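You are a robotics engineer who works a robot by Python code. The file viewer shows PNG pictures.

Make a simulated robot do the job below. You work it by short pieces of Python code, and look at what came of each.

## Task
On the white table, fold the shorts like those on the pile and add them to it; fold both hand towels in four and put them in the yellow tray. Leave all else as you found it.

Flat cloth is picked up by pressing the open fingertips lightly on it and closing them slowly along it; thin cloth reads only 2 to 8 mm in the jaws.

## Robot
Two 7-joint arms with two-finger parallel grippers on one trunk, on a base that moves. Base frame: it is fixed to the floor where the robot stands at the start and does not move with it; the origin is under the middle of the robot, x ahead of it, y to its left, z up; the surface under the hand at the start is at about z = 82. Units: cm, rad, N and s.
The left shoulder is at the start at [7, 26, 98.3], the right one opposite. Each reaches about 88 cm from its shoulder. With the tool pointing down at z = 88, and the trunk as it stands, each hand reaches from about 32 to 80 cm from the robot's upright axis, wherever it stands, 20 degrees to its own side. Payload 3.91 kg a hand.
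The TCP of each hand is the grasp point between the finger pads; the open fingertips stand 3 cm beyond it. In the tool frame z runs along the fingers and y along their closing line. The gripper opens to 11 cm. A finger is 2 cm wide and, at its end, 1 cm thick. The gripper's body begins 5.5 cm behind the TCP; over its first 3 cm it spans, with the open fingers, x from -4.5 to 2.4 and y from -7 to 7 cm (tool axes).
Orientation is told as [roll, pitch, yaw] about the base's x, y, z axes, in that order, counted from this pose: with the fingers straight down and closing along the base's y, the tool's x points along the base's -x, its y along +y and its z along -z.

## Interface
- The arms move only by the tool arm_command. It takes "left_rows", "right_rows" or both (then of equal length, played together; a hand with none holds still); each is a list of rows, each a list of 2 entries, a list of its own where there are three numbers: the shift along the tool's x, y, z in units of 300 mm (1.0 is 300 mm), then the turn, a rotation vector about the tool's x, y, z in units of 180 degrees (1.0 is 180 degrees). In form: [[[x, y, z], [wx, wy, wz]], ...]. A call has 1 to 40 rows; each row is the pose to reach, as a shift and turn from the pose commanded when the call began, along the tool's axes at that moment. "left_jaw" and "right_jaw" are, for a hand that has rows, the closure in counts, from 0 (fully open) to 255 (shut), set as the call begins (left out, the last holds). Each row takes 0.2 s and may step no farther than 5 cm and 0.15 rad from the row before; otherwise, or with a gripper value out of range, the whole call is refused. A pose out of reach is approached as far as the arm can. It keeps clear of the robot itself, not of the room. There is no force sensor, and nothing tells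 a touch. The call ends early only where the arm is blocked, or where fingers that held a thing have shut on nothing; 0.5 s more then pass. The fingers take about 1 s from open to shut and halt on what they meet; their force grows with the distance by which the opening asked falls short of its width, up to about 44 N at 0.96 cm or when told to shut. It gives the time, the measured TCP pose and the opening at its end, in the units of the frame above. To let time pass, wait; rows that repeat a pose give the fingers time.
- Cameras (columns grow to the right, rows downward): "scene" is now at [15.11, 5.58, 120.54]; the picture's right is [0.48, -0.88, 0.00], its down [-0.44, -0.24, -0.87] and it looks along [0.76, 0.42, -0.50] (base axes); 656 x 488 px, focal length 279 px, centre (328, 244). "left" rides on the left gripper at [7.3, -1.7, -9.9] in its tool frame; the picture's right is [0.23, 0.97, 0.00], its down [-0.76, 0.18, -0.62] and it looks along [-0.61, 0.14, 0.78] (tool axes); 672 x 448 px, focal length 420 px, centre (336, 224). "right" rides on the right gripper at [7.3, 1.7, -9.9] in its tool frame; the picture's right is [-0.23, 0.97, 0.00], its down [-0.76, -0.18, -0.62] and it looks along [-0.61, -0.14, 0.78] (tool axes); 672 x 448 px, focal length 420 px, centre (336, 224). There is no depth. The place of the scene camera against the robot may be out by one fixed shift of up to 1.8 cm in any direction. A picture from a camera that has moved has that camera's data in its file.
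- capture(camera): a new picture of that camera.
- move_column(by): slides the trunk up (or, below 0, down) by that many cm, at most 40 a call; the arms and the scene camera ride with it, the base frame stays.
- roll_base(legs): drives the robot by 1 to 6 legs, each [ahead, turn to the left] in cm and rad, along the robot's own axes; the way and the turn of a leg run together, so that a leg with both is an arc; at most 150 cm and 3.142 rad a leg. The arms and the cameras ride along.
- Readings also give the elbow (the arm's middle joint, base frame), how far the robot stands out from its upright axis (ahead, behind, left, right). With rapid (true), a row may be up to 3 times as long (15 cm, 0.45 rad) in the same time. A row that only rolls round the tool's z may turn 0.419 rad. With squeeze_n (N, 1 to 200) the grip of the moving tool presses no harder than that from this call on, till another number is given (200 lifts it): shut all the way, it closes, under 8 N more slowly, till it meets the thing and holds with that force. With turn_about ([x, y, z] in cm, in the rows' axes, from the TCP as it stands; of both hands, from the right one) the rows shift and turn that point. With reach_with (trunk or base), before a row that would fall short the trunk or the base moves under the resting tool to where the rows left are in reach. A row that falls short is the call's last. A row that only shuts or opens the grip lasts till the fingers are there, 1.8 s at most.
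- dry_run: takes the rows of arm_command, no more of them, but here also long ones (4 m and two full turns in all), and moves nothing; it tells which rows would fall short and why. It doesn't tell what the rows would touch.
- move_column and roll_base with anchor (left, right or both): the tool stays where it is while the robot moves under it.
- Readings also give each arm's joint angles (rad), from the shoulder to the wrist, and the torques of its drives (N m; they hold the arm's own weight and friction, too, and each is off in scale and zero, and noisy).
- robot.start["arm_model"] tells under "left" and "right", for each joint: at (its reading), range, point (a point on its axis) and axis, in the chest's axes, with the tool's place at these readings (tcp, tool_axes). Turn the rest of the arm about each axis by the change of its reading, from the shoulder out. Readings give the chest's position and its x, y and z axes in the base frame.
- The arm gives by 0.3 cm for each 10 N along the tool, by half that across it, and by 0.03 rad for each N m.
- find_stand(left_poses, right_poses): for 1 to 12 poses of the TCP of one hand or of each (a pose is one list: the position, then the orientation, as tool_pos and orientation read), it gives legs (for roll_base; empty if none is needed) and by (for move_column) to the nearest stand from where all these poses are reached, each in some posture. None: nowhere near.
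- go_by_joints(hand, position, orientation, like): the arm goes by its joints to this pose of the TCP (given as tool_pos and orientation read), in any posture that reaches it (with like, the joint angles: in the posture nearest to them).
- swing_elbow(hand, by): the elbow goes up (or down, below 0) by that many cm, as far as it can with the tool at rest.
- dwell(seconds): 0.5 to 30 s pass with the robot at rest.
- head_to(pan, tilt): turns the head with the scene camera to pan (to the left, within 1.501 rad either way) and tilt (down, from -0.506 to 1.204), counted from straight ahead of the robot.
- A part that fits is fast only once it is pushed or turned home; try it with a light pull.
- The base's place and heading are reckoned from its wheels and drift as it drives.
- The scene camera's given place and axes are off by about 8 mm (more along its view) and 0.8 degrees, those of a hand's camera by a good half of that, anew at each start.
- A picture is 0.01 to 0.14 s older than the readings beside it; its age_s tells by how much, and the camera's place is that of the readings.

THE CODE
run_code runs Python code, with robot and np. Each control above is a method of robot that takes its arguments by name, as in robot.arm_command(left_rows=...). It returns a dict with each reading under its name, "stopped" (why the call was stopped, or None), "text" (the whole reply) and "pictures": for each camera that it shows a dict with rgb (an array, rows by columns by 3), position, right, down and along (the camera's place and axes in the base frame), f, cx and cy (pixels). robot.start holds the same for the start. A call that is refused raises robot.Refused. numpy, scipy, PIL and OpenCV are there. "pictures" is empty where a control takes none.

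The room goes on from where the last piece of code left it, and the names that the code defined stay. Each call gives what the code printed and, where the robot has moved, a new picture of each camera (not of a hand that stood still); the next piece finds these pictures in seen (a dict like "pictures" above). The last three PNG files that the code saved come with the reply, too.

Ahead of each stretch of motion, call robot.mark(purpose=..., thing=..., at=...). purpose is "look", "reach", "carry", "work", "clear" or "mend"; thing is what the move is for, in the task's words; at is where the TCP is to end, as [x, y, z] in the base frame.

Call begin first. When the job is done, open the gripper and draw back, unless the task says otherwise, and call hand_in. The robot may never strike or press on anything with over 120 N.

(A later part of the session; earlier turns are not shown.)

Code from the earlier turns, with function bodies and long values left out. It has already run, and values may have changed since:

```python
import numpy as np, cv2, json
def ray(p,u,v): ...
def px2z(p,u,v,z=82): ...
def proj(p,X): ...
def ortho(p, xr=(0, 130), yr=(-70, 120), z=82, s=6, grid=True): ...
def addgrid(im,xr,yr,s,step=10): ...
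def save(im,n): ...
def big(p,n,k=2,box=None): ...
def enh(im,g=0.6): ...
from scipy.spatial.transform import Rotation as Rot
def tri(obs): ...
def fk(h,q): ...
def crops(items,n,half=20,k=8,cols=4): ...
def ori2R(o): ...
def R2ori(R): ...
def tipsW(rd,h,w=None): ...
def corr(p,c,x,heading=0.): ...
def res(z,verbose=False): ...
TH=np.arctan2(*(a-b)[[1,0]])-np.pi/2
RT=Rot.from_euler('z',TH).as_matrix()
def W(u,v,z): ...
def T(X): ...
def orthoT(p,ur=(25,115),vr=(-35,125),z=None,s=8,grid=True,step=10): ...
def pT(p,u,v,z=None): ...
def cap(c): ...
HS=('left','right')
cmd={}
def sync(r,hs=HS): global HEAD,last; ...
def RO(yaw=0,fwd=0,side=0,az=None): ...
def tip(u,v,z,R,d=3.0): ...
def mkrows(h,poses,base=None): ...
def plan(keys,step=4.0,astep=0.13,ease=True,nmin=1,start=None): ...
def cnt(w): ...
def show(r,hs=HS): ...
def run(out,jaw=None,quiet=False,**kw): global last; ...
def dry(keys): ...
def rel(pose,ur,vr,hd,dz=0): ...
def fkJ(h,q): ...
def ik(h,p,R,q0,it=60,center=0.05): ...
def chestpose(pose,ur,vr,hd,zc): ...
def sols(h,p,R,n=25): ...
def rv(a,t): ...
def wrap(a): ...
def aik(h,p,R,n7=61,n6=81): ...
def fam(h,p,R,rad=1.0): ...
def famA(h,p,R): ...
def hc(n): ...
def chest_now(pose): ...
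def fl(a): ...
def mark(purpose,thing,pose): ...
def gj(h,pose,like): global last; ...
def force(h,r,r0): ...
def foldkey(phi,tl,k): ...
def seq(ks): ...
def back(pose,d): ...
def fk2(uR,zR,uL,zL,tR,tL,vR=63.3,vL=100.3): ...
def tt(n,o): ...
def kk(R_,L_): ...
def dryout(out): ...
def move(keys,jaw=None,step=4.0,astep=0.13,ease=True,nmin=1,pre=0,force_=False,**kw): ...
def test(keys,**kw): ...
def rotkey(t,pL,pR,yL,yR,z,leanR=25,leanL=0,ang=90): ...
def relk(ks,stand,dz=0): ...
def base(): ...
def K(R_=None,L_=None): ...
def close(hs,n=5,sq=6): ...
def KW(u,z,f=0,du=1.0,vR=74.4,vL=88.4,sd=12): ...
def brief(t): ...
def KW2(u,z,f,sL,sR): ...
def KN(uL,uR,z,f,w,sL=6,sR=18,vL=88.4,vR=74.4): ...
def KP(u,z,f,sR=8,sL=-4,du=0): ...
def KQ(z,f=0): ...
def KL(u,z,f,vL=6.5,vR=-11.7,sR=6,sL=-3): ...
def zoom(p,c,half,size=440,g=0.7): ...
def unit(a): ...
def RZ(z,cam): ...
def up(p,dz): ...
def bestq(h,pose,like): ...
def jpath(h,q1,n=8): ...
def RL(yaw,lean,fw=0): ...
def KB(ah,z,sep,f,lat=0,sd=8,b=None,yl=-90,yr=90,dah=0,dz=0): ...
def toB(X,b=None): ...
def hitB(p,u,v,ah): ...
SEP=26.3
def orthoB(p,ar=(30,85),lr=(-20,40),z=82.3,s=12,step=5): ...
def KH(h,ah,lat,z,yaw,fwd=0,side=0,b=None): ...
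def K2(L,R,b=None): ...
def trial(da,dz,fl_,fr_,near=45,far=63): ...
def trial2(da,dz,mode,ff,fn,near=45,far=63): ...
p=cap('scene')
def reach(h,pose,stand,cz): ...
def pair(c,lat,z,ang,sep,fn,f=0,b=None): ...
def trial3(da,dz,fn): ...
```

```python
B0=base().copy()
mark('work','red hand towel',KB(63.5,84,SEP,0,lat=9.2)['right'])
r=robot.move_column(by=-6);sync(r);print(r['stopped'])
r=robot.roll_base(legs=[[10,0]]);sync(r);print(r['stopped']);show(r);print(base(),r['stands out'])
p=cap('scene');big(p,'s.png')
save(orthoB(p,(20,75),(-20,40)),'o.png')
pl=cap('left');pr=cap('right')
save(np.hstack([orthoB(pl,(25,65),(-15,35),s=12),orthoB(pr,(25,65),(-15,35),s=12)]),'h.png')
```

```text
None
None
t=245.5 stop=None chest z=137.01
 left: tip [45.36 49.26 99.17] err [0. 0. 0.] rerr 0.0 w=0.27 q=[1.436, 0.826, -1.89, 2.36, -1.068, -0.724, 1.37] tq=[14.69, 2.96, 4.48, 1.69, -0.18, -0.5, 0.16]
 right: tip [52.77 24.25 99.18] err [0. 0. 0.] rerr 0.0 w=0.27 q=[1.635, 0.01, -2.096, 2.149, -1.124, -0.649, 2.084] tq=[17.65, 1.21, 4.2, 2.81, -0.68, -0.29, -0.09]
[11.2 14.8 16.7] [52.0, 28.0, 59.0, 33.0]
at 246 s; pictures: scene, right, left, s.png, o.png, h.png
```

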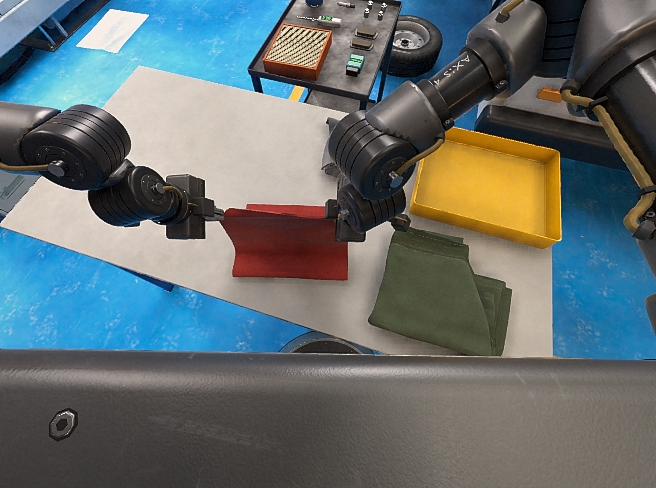

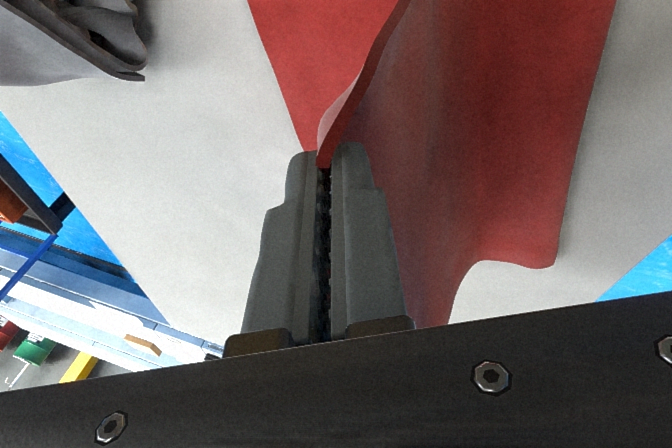

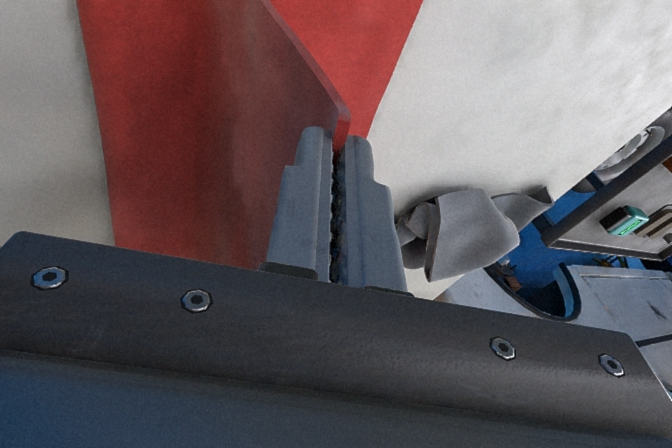

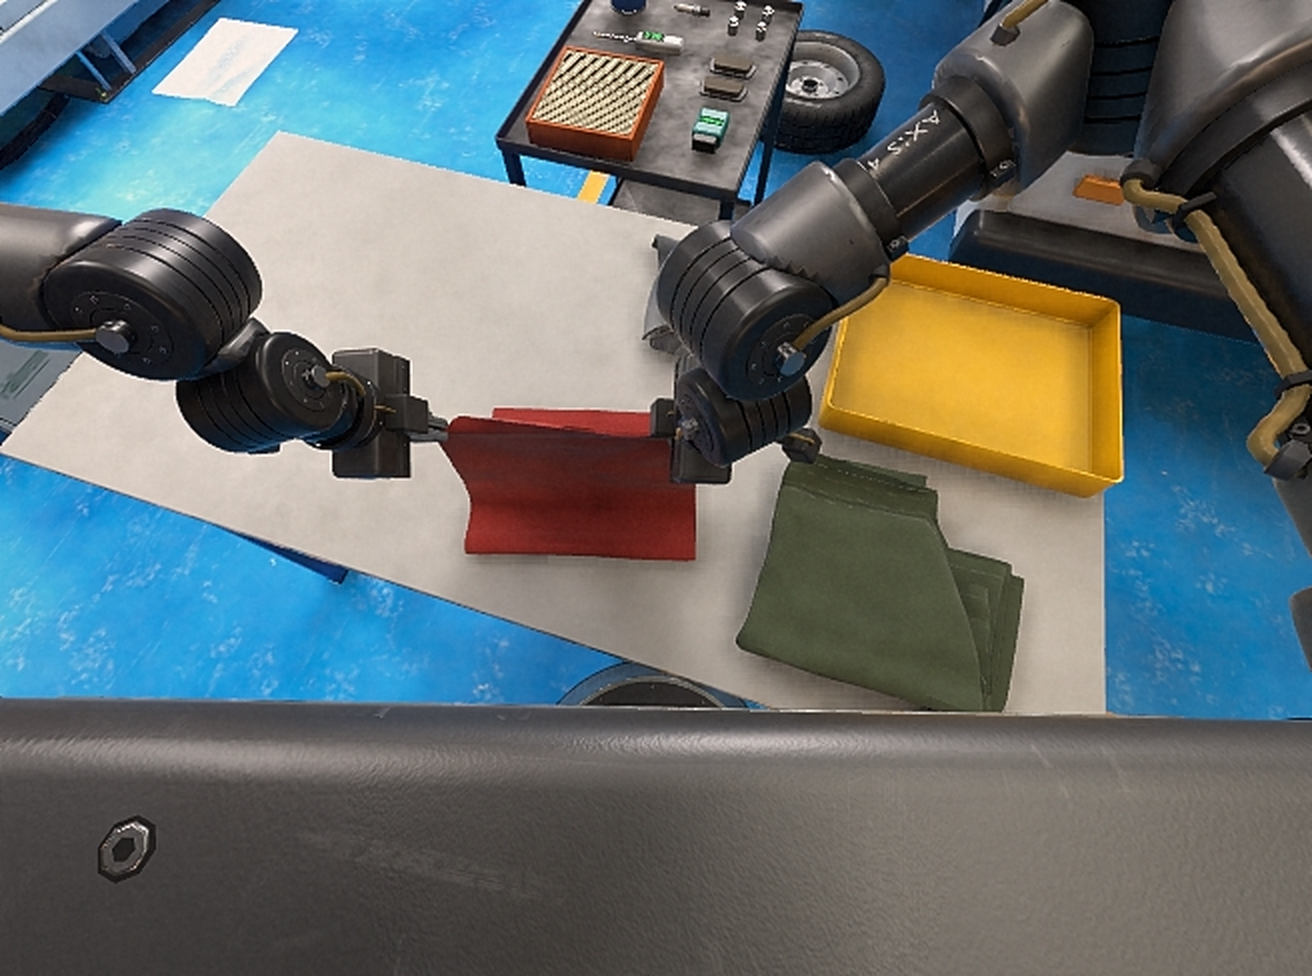

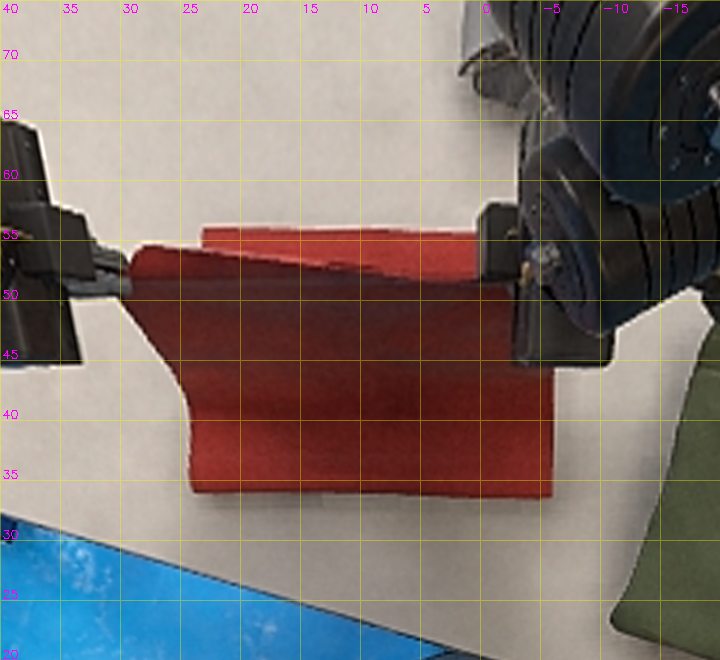

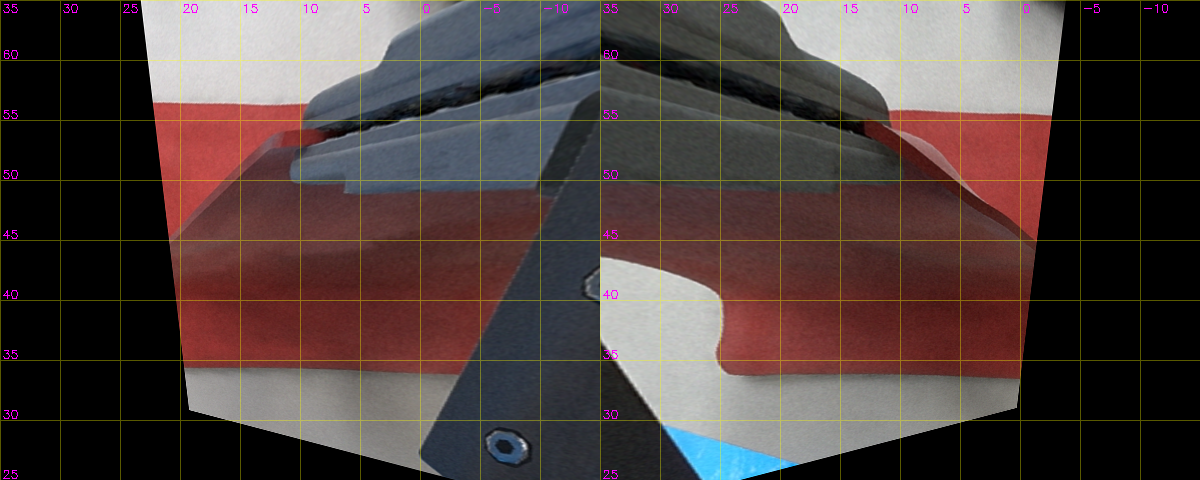

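```python
ks=[KB(49.5,92.5,SEP,8,lat=9.5,sd=8,dah=0.4),KB(53.0,85.2,SEP,-12,lat=8.9,sd=6,dah=0.8)]
mark('work','red hand towel',ks[-1]['right'])
r=move(seq(ks),step=3.0)
p=cap('scene')
save(orthoB(p,(20,75),(-20,40)),'o.png')
pl=cap('left');pr=cap('right')
save(np.hstack([orthoB(pl,(35,65),(0,32),s=20,z=82.6),orthoB(pr,(35,65),(-14,18),s=20,z=82.6)]),'h.png')
```

```text
t=248.0 stop=None chest z=137.01
 left: tip [56.13 51.23 85.1 ] err [ 0.13 -0.03 -0.1 ] rerr 0.3 w=0.27 q=[1.292, 0.339, -1.936, 1.047, -1.126, 0.213, 0.749] tq=[21.97, 3.4, 3.62, -1.12, -0.62, -0.29, 0.19]
 right: tip [62.88 25.93 85.1 ] err [ 0.08  0.08 -0.1 ] rerr 0.2 w=0.27 q=[1.351, -0.079, -2.199, 0.923, -0.937, 0.398, 1.131] tq=[21.39, 0.99, 3.39, 0.18, -0.67, -0.17, -0.08]
at 248 s; pictures: scene, right, left, o.png, h.png
```

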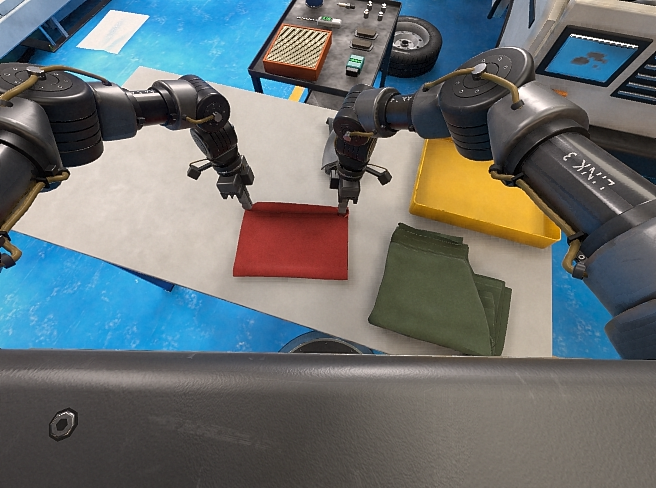

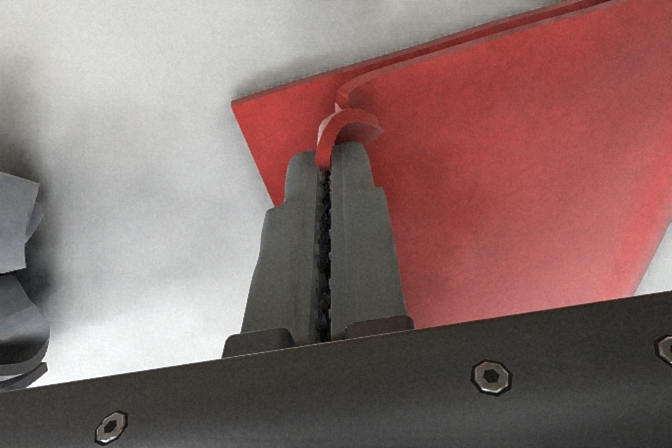

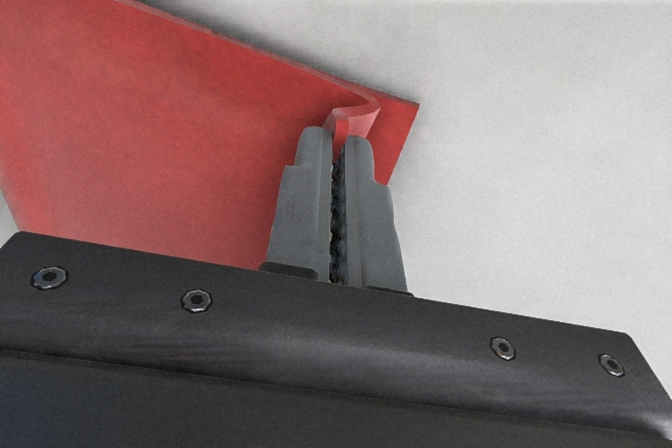

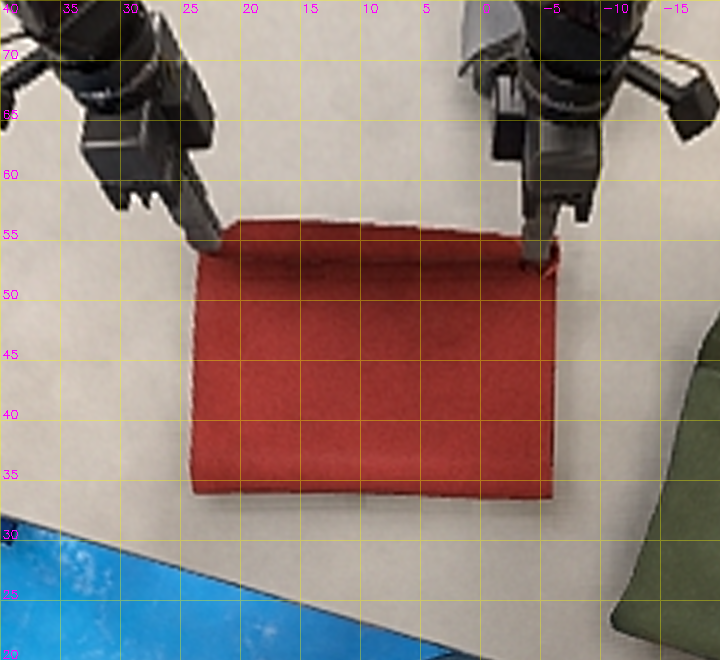

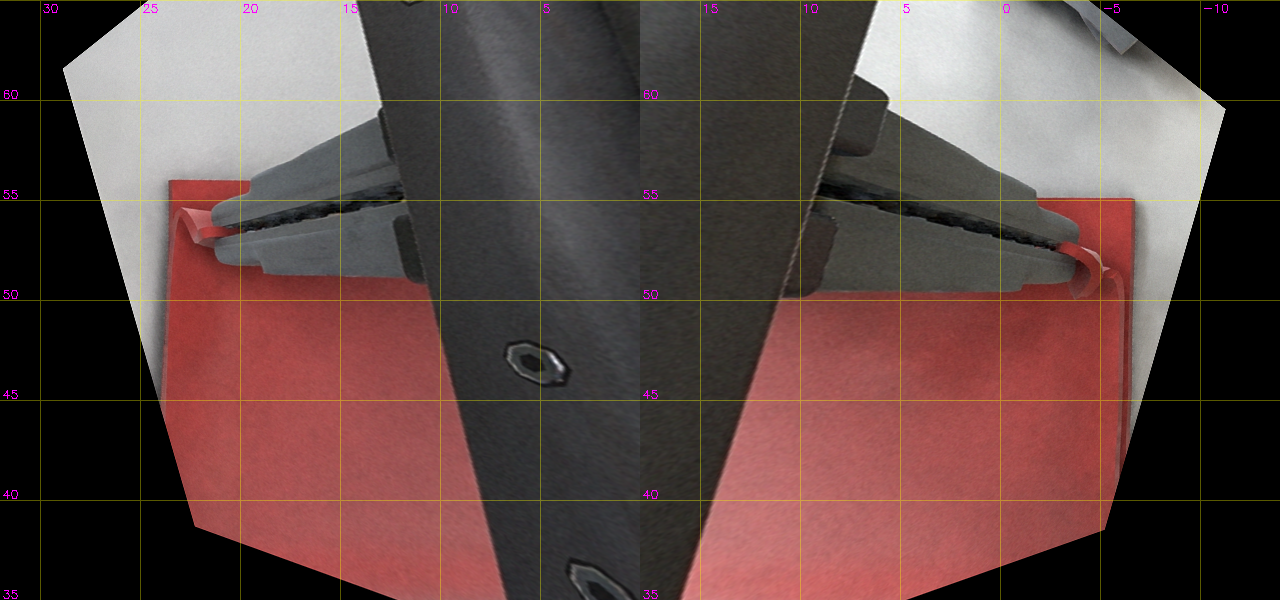

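```python
ks=[KB(53.8,83.9,SEP,-10,lat=8.8,sd=6,dah=0.8),KB(57.3,83.55,SEP+0.6,-4,lat=8.8,sd=5,dah=1.0)]
k2=[K2((57.5,21.5,87.5,-98,0,-5),(55.5,-4.5,88,98,0,5)),K2((56,18,90,-120,0,-4),(47,-3,90.5,122,6,4)),K2((54.5,13,90,-153,0,-2),(39.5,2.5,90.5,155,8,2)),pair(44.7,8.7,88.5,0,17,(0,8))]
print(brief(dryout(plan(seq(ks+k2)))))
mark('work','red hand towel',ks[-1]['right'])
r=move(seq(ks),jaw={'left':2.4,'right':2.4},step=1.2,squeeze_n=200)
mark('reach','red hand towel',k2[-1]['right'])
r=move(seq(k2),jaw={'left':5.5,'right':5.5},step=3.5)
p=cap('scene');big(p,'s.png')
save(orthoB(p,(20,75),(-20,40),z=82.7),'o.png')
pl=cap('left');pr=cap('right')
save(np.hstack([orthoB(pl,(28,62),(-10,28),s=18,z=82.7),orthoB(pr,(28,62),(-10,28),s=18,z=82.7)]),'h.png')
```

```text
OK
t=249.8 stop=None chest z=137.0
 left: tip [60.29 52.73 83.45] err [ 0.12  0.02 -0.1 ] rerr 0.3 w=2.38 q=[1.271, 0.305, -1.946, 0.948, -1.023, 0.138, 0.709] tq=[21.84, 1.66, 4.24, -0.53, 0.07, -0.01, 0.14]
 right: tip [67.07 26.68 83.45] err [ 0.14  0.01 -0.1 ] rerr 0.1 w=2.38 q=[1.318, -0.115, -2.241, 0.801, -0.876, 0.33, 1.089] tq=[22.39, -0.96, 3.99, 0.17, 0.18, -0.04, -0.08]
t=253.3 stop=None chest z=136.95
 left: tip [59.8  38.47 88.34] err [ 0.16  0.05 -0.16] rerr 0.3 w=5.47 q=[1.489, 0.058, -2.218, 1.335, -0.92, 0.065, -0.243] tq=[22.28, 0.47, 4.97, -0.82, -0.07, -0.04, 0.18]
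 right: tip [43.55 33.56 88.42] err [ 0.18  0.03 -0.08] rerr 0.1 w=5.47 q=[1.344, -0.346, -2.065, 1.546, -1.197, -0.333, 0.344] tq=[15.7, -3.62, 5.83, 2.71, 0.05, -0.28, -0.06]
at 253 s; pictures: scene, right, left, s.png, o.png, h.png
```

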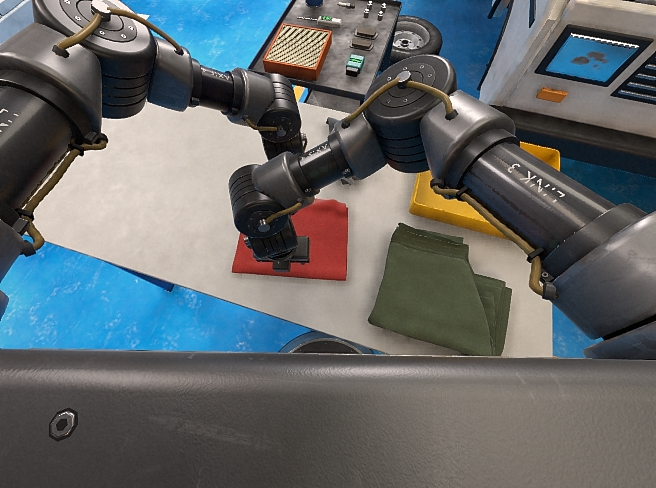

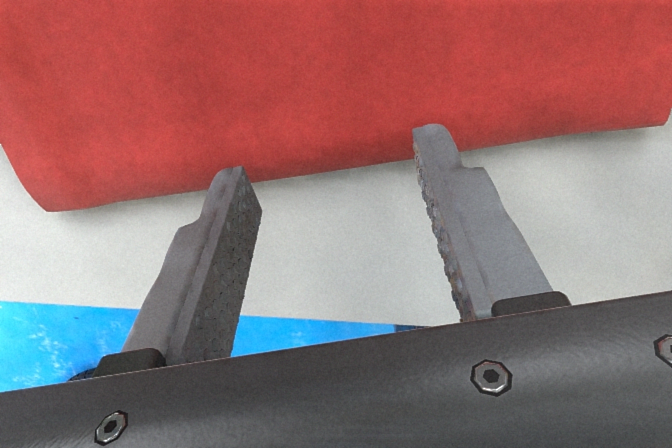

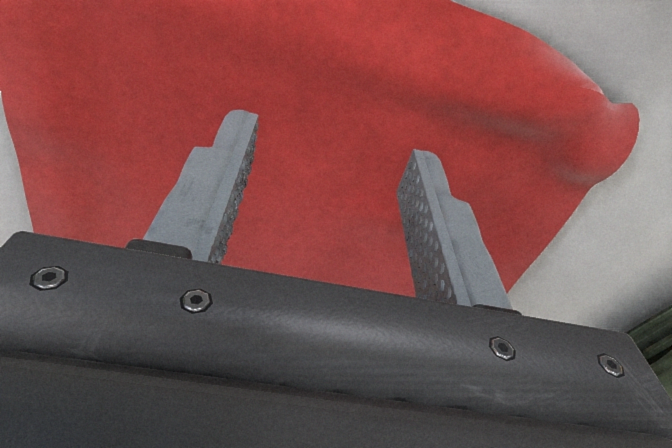

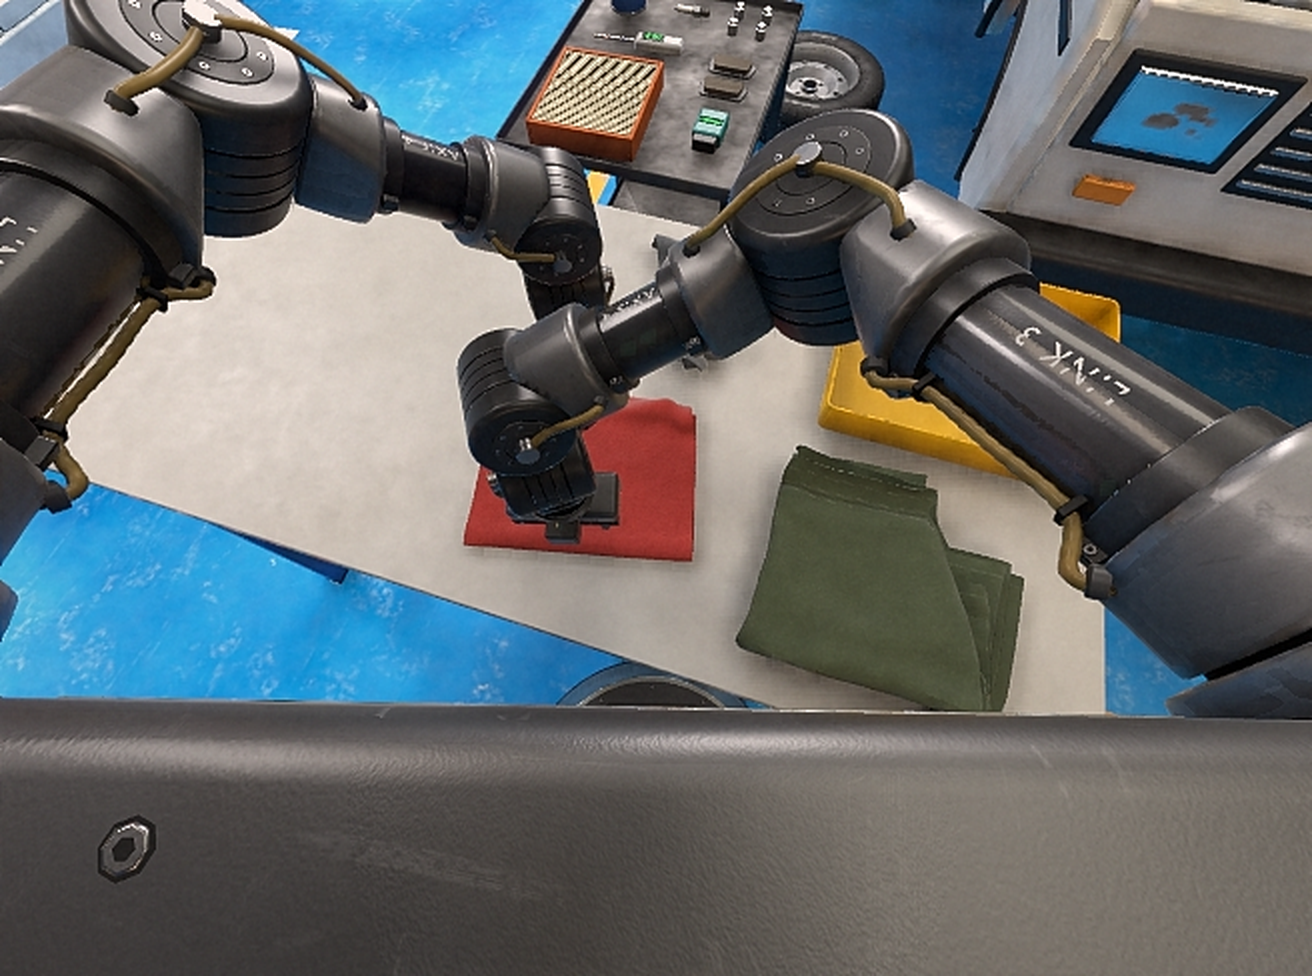

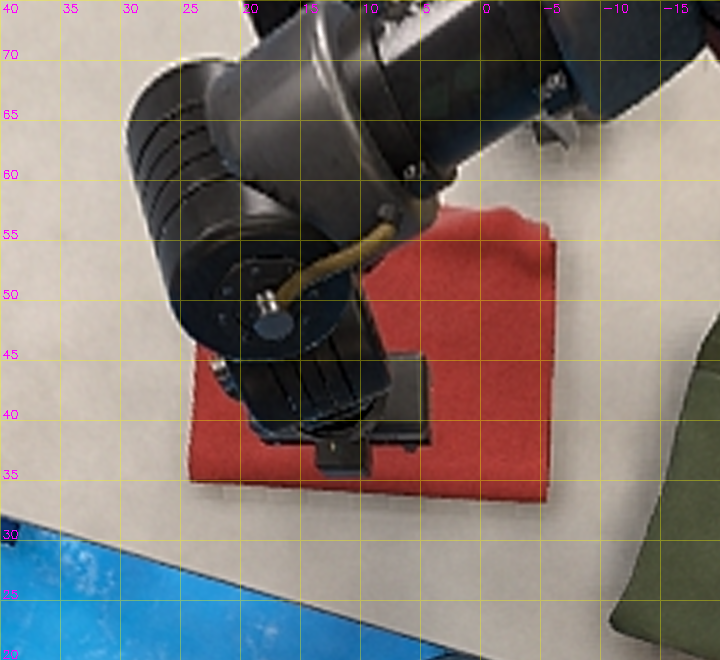

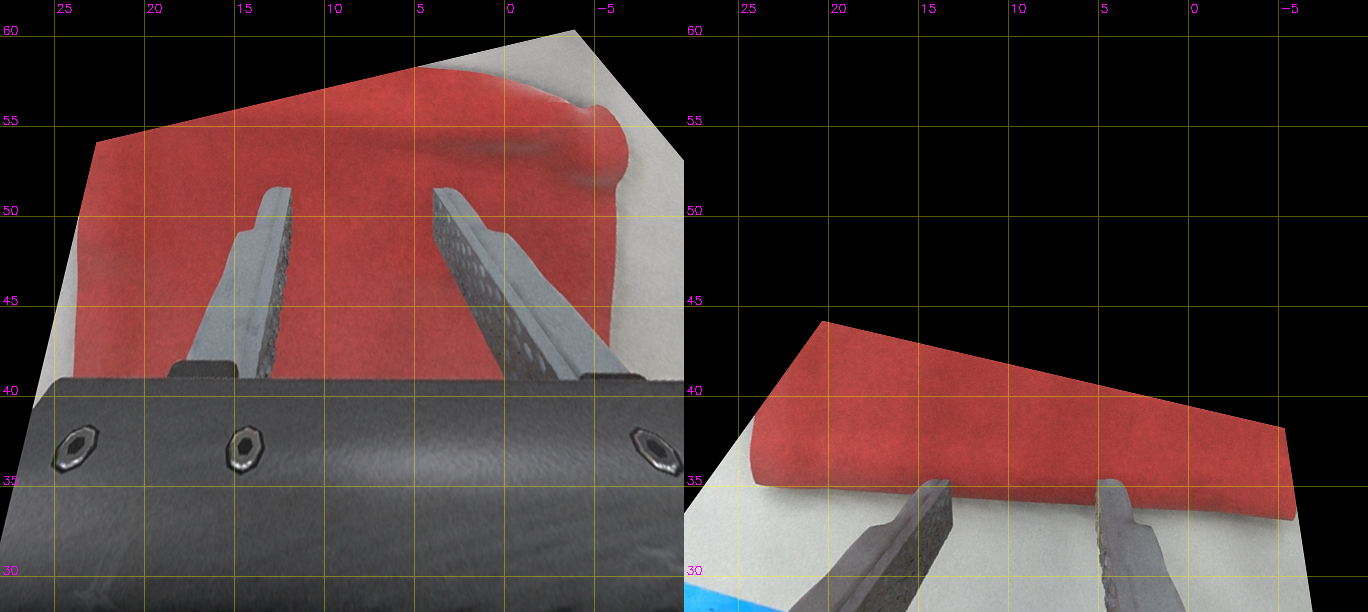

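```python
def WB(a,l,z):
    b=base();A=Rot.from_euler('z',b[2],degrees=True).as_matrix();return W(*(A@np.array([a,l,z])+[b[0],b[1],0]))
save(np.hstack([zoom(p,WB(54,-3,83),28,640),zoom(pl,WB(54,-3,83),90,640)]),'h.png')
print(toB(T(p['position'])),toB(T(pl['position'])))
for n,uv in(('hump top',(605,103)),('hump right',(638,118)),('base',(590,188)),('edge',(530,35)),('edge2',(460,2))):
    print(n,[toB(pT(pl,*uv,z)).round(1) for z in(82.7,84,85)])
```

```text
[ 12.8870516   -0.91279407 152.36150692] [ 60.82246528  10.09578921 101.68768522]
hump top [array([55.9, -4. , 82.7]), array([56.3, -3. , 84. ]), array([56.5, -2.3, 85. ])]
hump right [array([55.6, -6. , 82.7]), array([56. , -4.9, 84. ]), array([56.3, -4. , 85. ])]
base [array([51.5, -6.1, 82.7]), array([52.2, -5. , 84. ]), array([52.6, -4.2, 85. ])]
edge [array([57.9,  1. , 82.7]), array([58.1,  1.6, 84. ]), array([58.2,  2.1, 85. ])]
edge2 [array([58.4,  4.4, 82.7]), array([58.5,  4.8, 84. ]), array([58.7,  5.1, 85. ])]
at 253 s; pictures: h.png
```

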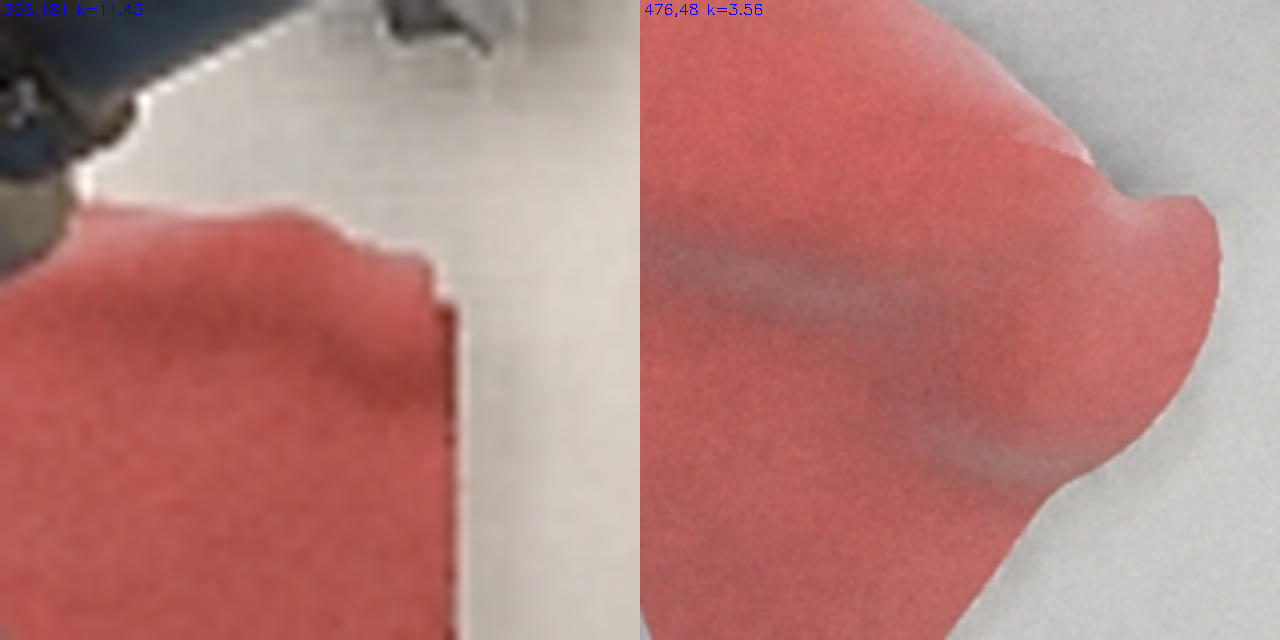

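```python
robot.mark(purpose='look',thing='red hand towel',at=fl(np.round(cmd['left'][0],1)))
r=robot.head_to(pan=0.8,tilt=0.85)
p2=cap('scene');print(toB(T(p2['position'])))
big(p2,'s.png')
save(orthoB(p2,(20,75),(-20,40),z=82.7),'o.png')
```

```text
[ 12.2879023    7.16164926 155.32989498]
at 255 s; pictures: scene, s.png, o.png
```

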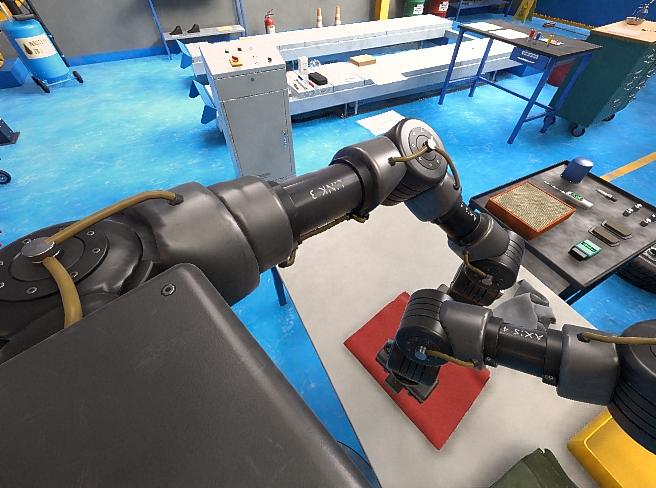

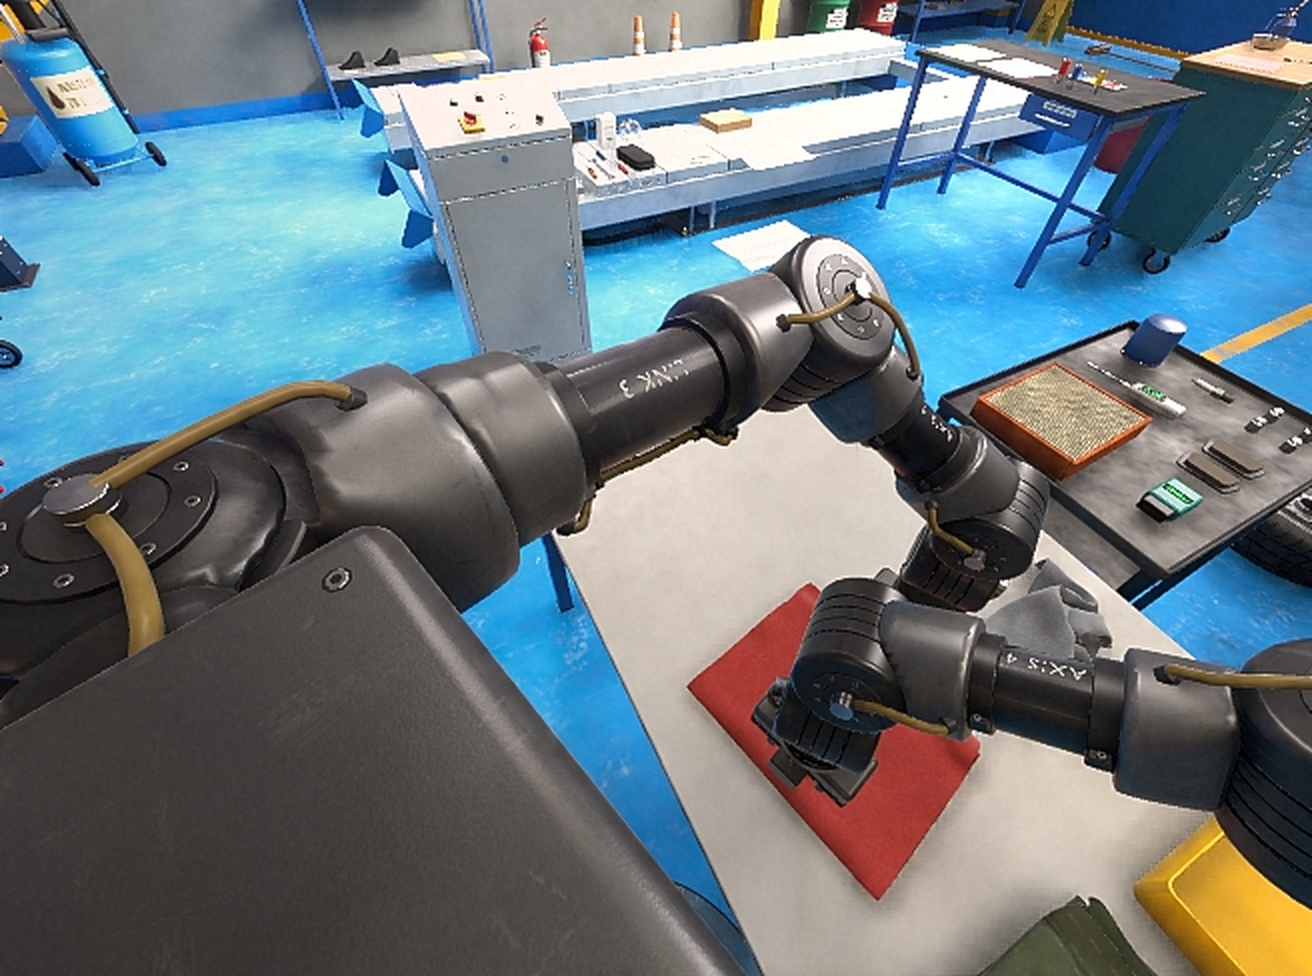

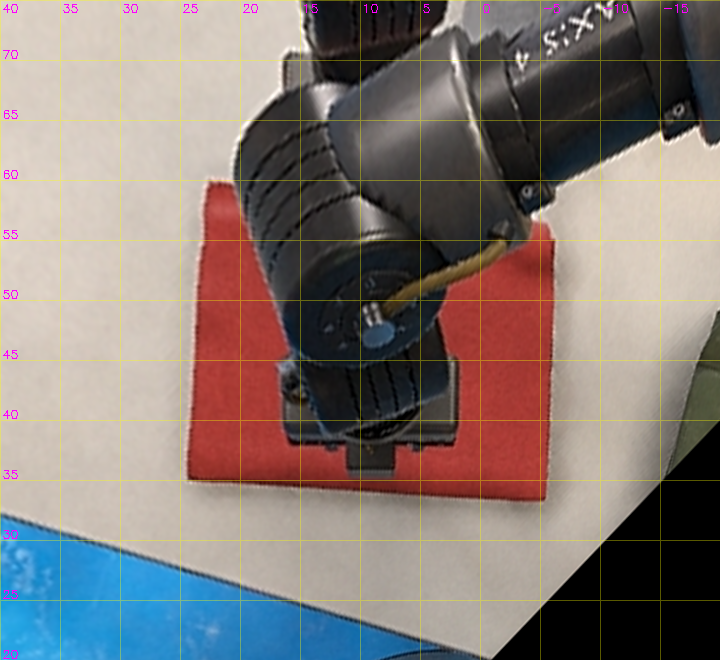

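```python
S2=16.6
k=pair(45.3,8.95,82.55,-1.8,S2,(0,8))
k['right']=up(k['right'],0.1)
mark('reach','red hand towel',k['right'])
r=move(seq([{h:up(k[h],1.2) for h in k},k]),step=[2.5,0.6])
pl=cap('left');pr=cap('right')
save(np.hstack([pl['rgb'],pr['rgb']]),'h.png')
```

```text
t=256.1 stop=None chest z=137.05
 left: tip [60.16 38.56 82.71] err [0.14 0.03 0.16] rerr 0.3 w=5.47 q=[1.347, 0.017, -2.218, 1.133, -0.894, 0.052, -0.389] tq=[18.22, -0.92, 3.39, -1.28, 0.42, -0.17, 0.11]
 right: tip [44.07 34.33 82.79] err [0.08 0.08 0.14] rerr 0.3 w=5.47 q=[1.162, -0.33, -2.044, 1.319, -1.175, -0.428, 0.145] tq=[14.69, -3.85, 4.89, 3.29, 0.0, -0.09, -0.11]
at 256 s; pictures: scene, right, left, h.png
```

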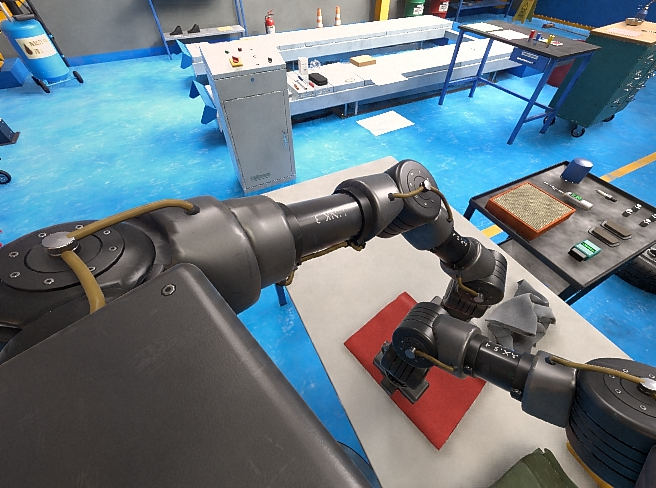

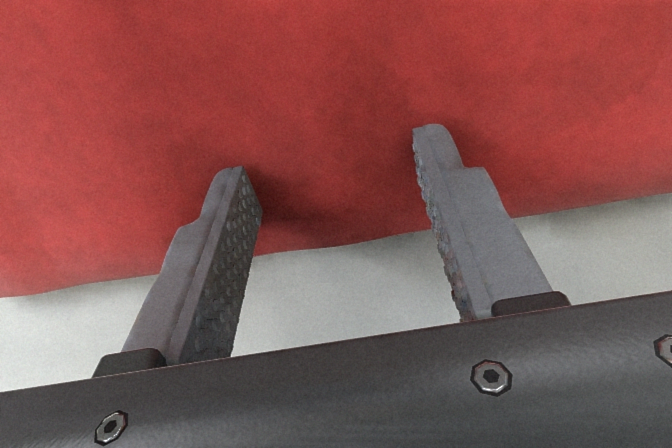

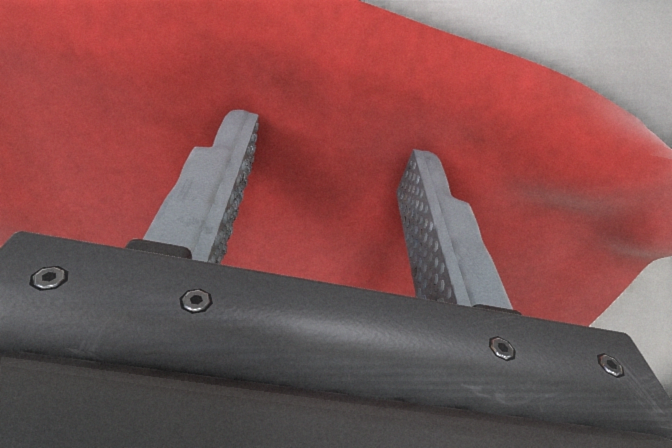

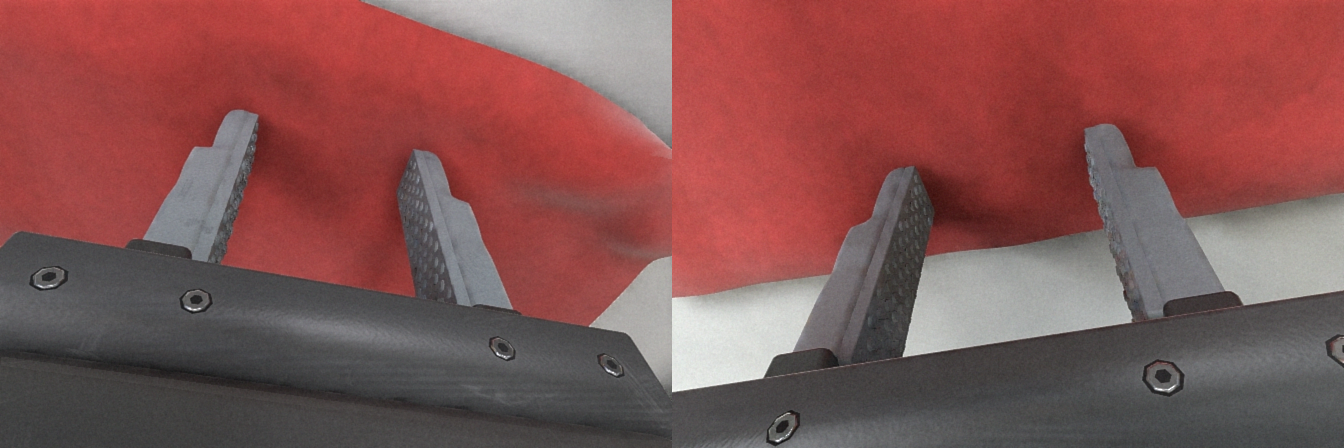

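```python
mark('reach','red hand towel',cmd['right'])
r=close(HS,n=8,sq=7.5)
pl=cap('left');pr=cap('right')
save(np.hstack([pl['rgb'],pr['rgb']]),'h.png')
```

```text
t=261.1 stop=None chest z=137.03
 left: tip [60.17 38.45 82.72] err [ 0.13 -0.06  0.17] rerr 0.3 w=1.63 q=[1.347, 0.023, -2.215, 1.141, -0.888, 0.045, -0.393] tq=[18.28, 0.2, 2.82, -1.29, -0.18, -0.12, 0.15]
 right: tip [44.08 34.32 82.82] err [0.09 0.06 0.17] rerr 0.1 w=1.56 q=[1.162, -0.33, -2.044, 1.323, -1.175, -0.431, 0.148] tq=[14.5, -3.95, 4.63, 3.17, -0.03, -0.15, -0.11]
at 261 s; pictures: scene, right, left, h.png
```

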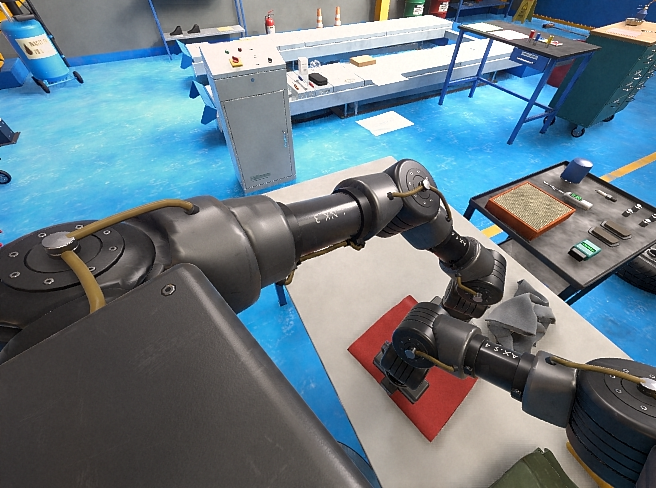

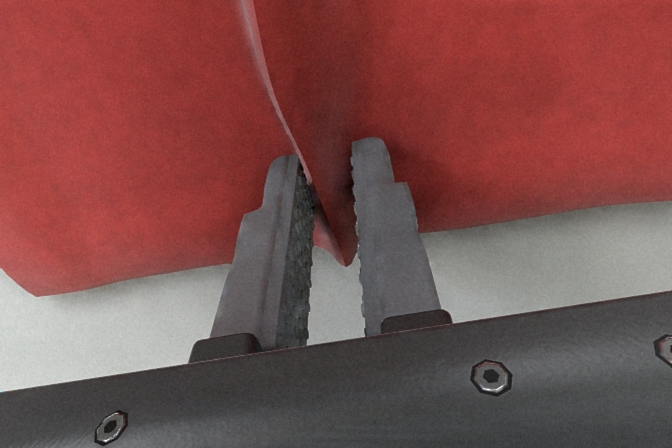

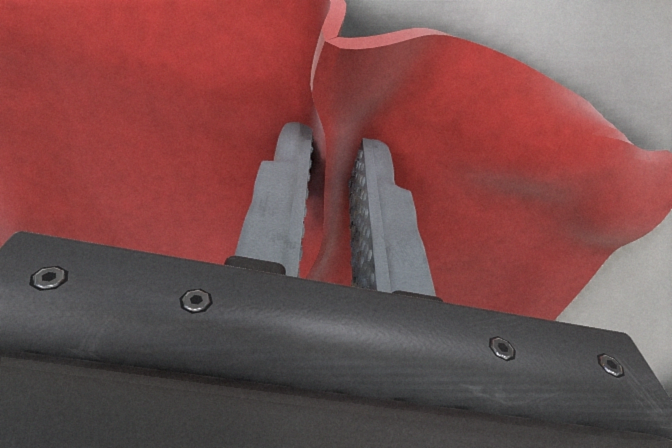

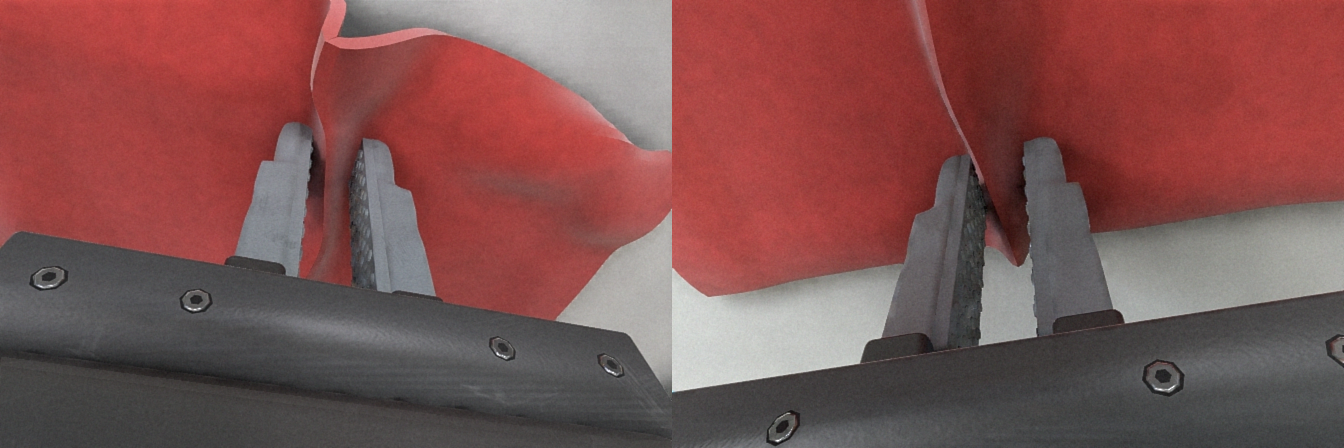

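```python
p=cap('scene')
save(orthoB(p,(25,68),(-12,30),z=82.7,s=18),'o.png')
ks=[pair(45.5,8.9,87,-1.8,S2,(0,8)),pair(47,8.5,94,0,S2,(0,8),2),pair(49,7,100,20,S2,(0,8),6),pair(53,4,104,55,S2,(0,8),14),pair(60,0,106,90,S2,(0,8),28)]
print(brief(dryout(plan(seq(ks)))))
```

```text
OK
at 261 s; pictures: scene, o.png
```

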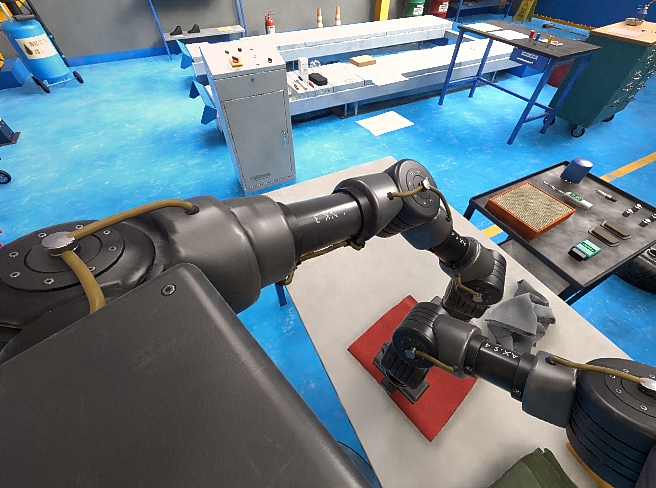

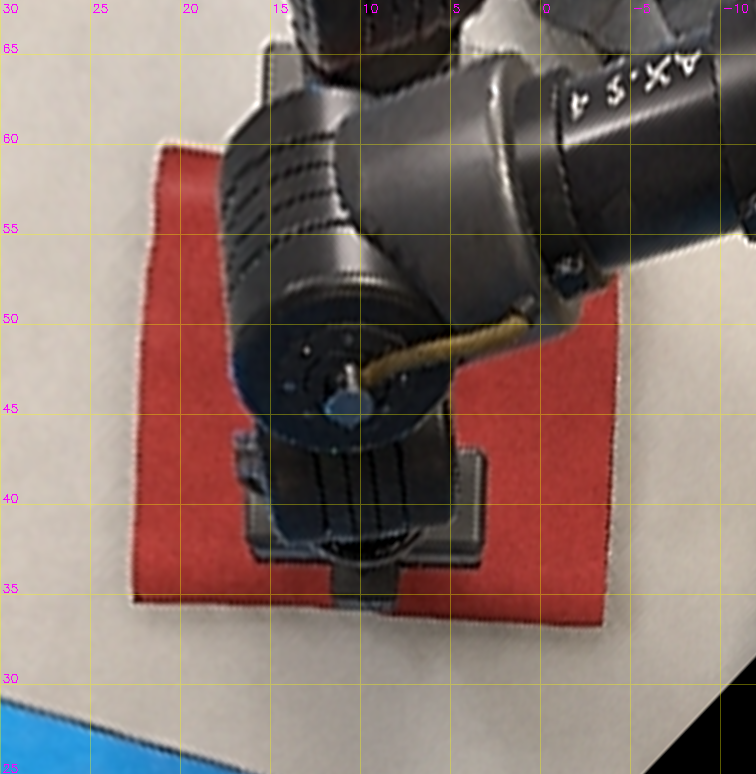

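```python
r=close(HS,n=1,sq=22)
ks=[pair(45.5,8.9,87,-1.8,S2,(0,8)),pair(47,8.5,94,0,S2,(0,8),2),pair(49,7,100,20,S2,(0,8),6),pair(53,3,104.5,55,S2,(0,8),14),pair(60,-3,108,94,S2,(0,8),27)]
mark('work','red hand towel',ks[-1]['right'])
r=move(seq(ks),step=[2,3,3,3,3],astep=0.11)
r=robot.head_to(pan=0,tilt=1.0)
p=cap('scene');big(p,'s.png')
pl=cap('left');pr=cap('right')
save(np.hstack([pl['rgb'],pr['rgb']]),'h.png')
```

```text
t=262.3 stop=None chest z=137.03
 left: tip [60.15 38.48 82.75] err [ 0.1  -0.04  0.2 ] rerr 0.3 w=1.19 q=[1.347, 0.024, -2.213, 1.147, -0.888, 0.042, -0.391] tq=[18.07, 0.6, 3.0, -0.97, -0.1, -0.17, 0.2]
 right: tip [44.08 34.33 82.83] err [0.08 0.06 0.18] rerr 0.3 w=1.05 q=[1.162, -0.328, -2.044, 1.326, -1.175, -0.438, 0.152] tq=[12.99, -4.07, 3.83, 3.2, -0.32, -0.05, -0.1]
t=267.4 stop=None chest z=137.01
 left: tip [ 66.78  36.9  107.85] err [ 0.18 -0.02 -0.15] rerr 0.2 w=0.95 q=[1.756, 0.11, -1.936, 1.698, -1.21, -0.333, 1.653] tq=[21.59, 2.42, 6.1, -1.76, -0.18, -0.39, 0.22]
 right: tip [ 72.67  21.33 107.88] err [ 0.21 -0.08 -0.12] rerr 0.1 w=0.88 q=[1.803, 0.34, -2.037, 1.806, -0.939, -0.309, -1.824] tq=[21.47, 0.84, 6.86, 0.6, 0.15, -0.64, -0.18]
at 271 s; pictures: scene, right, left, s.png, h.png
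```

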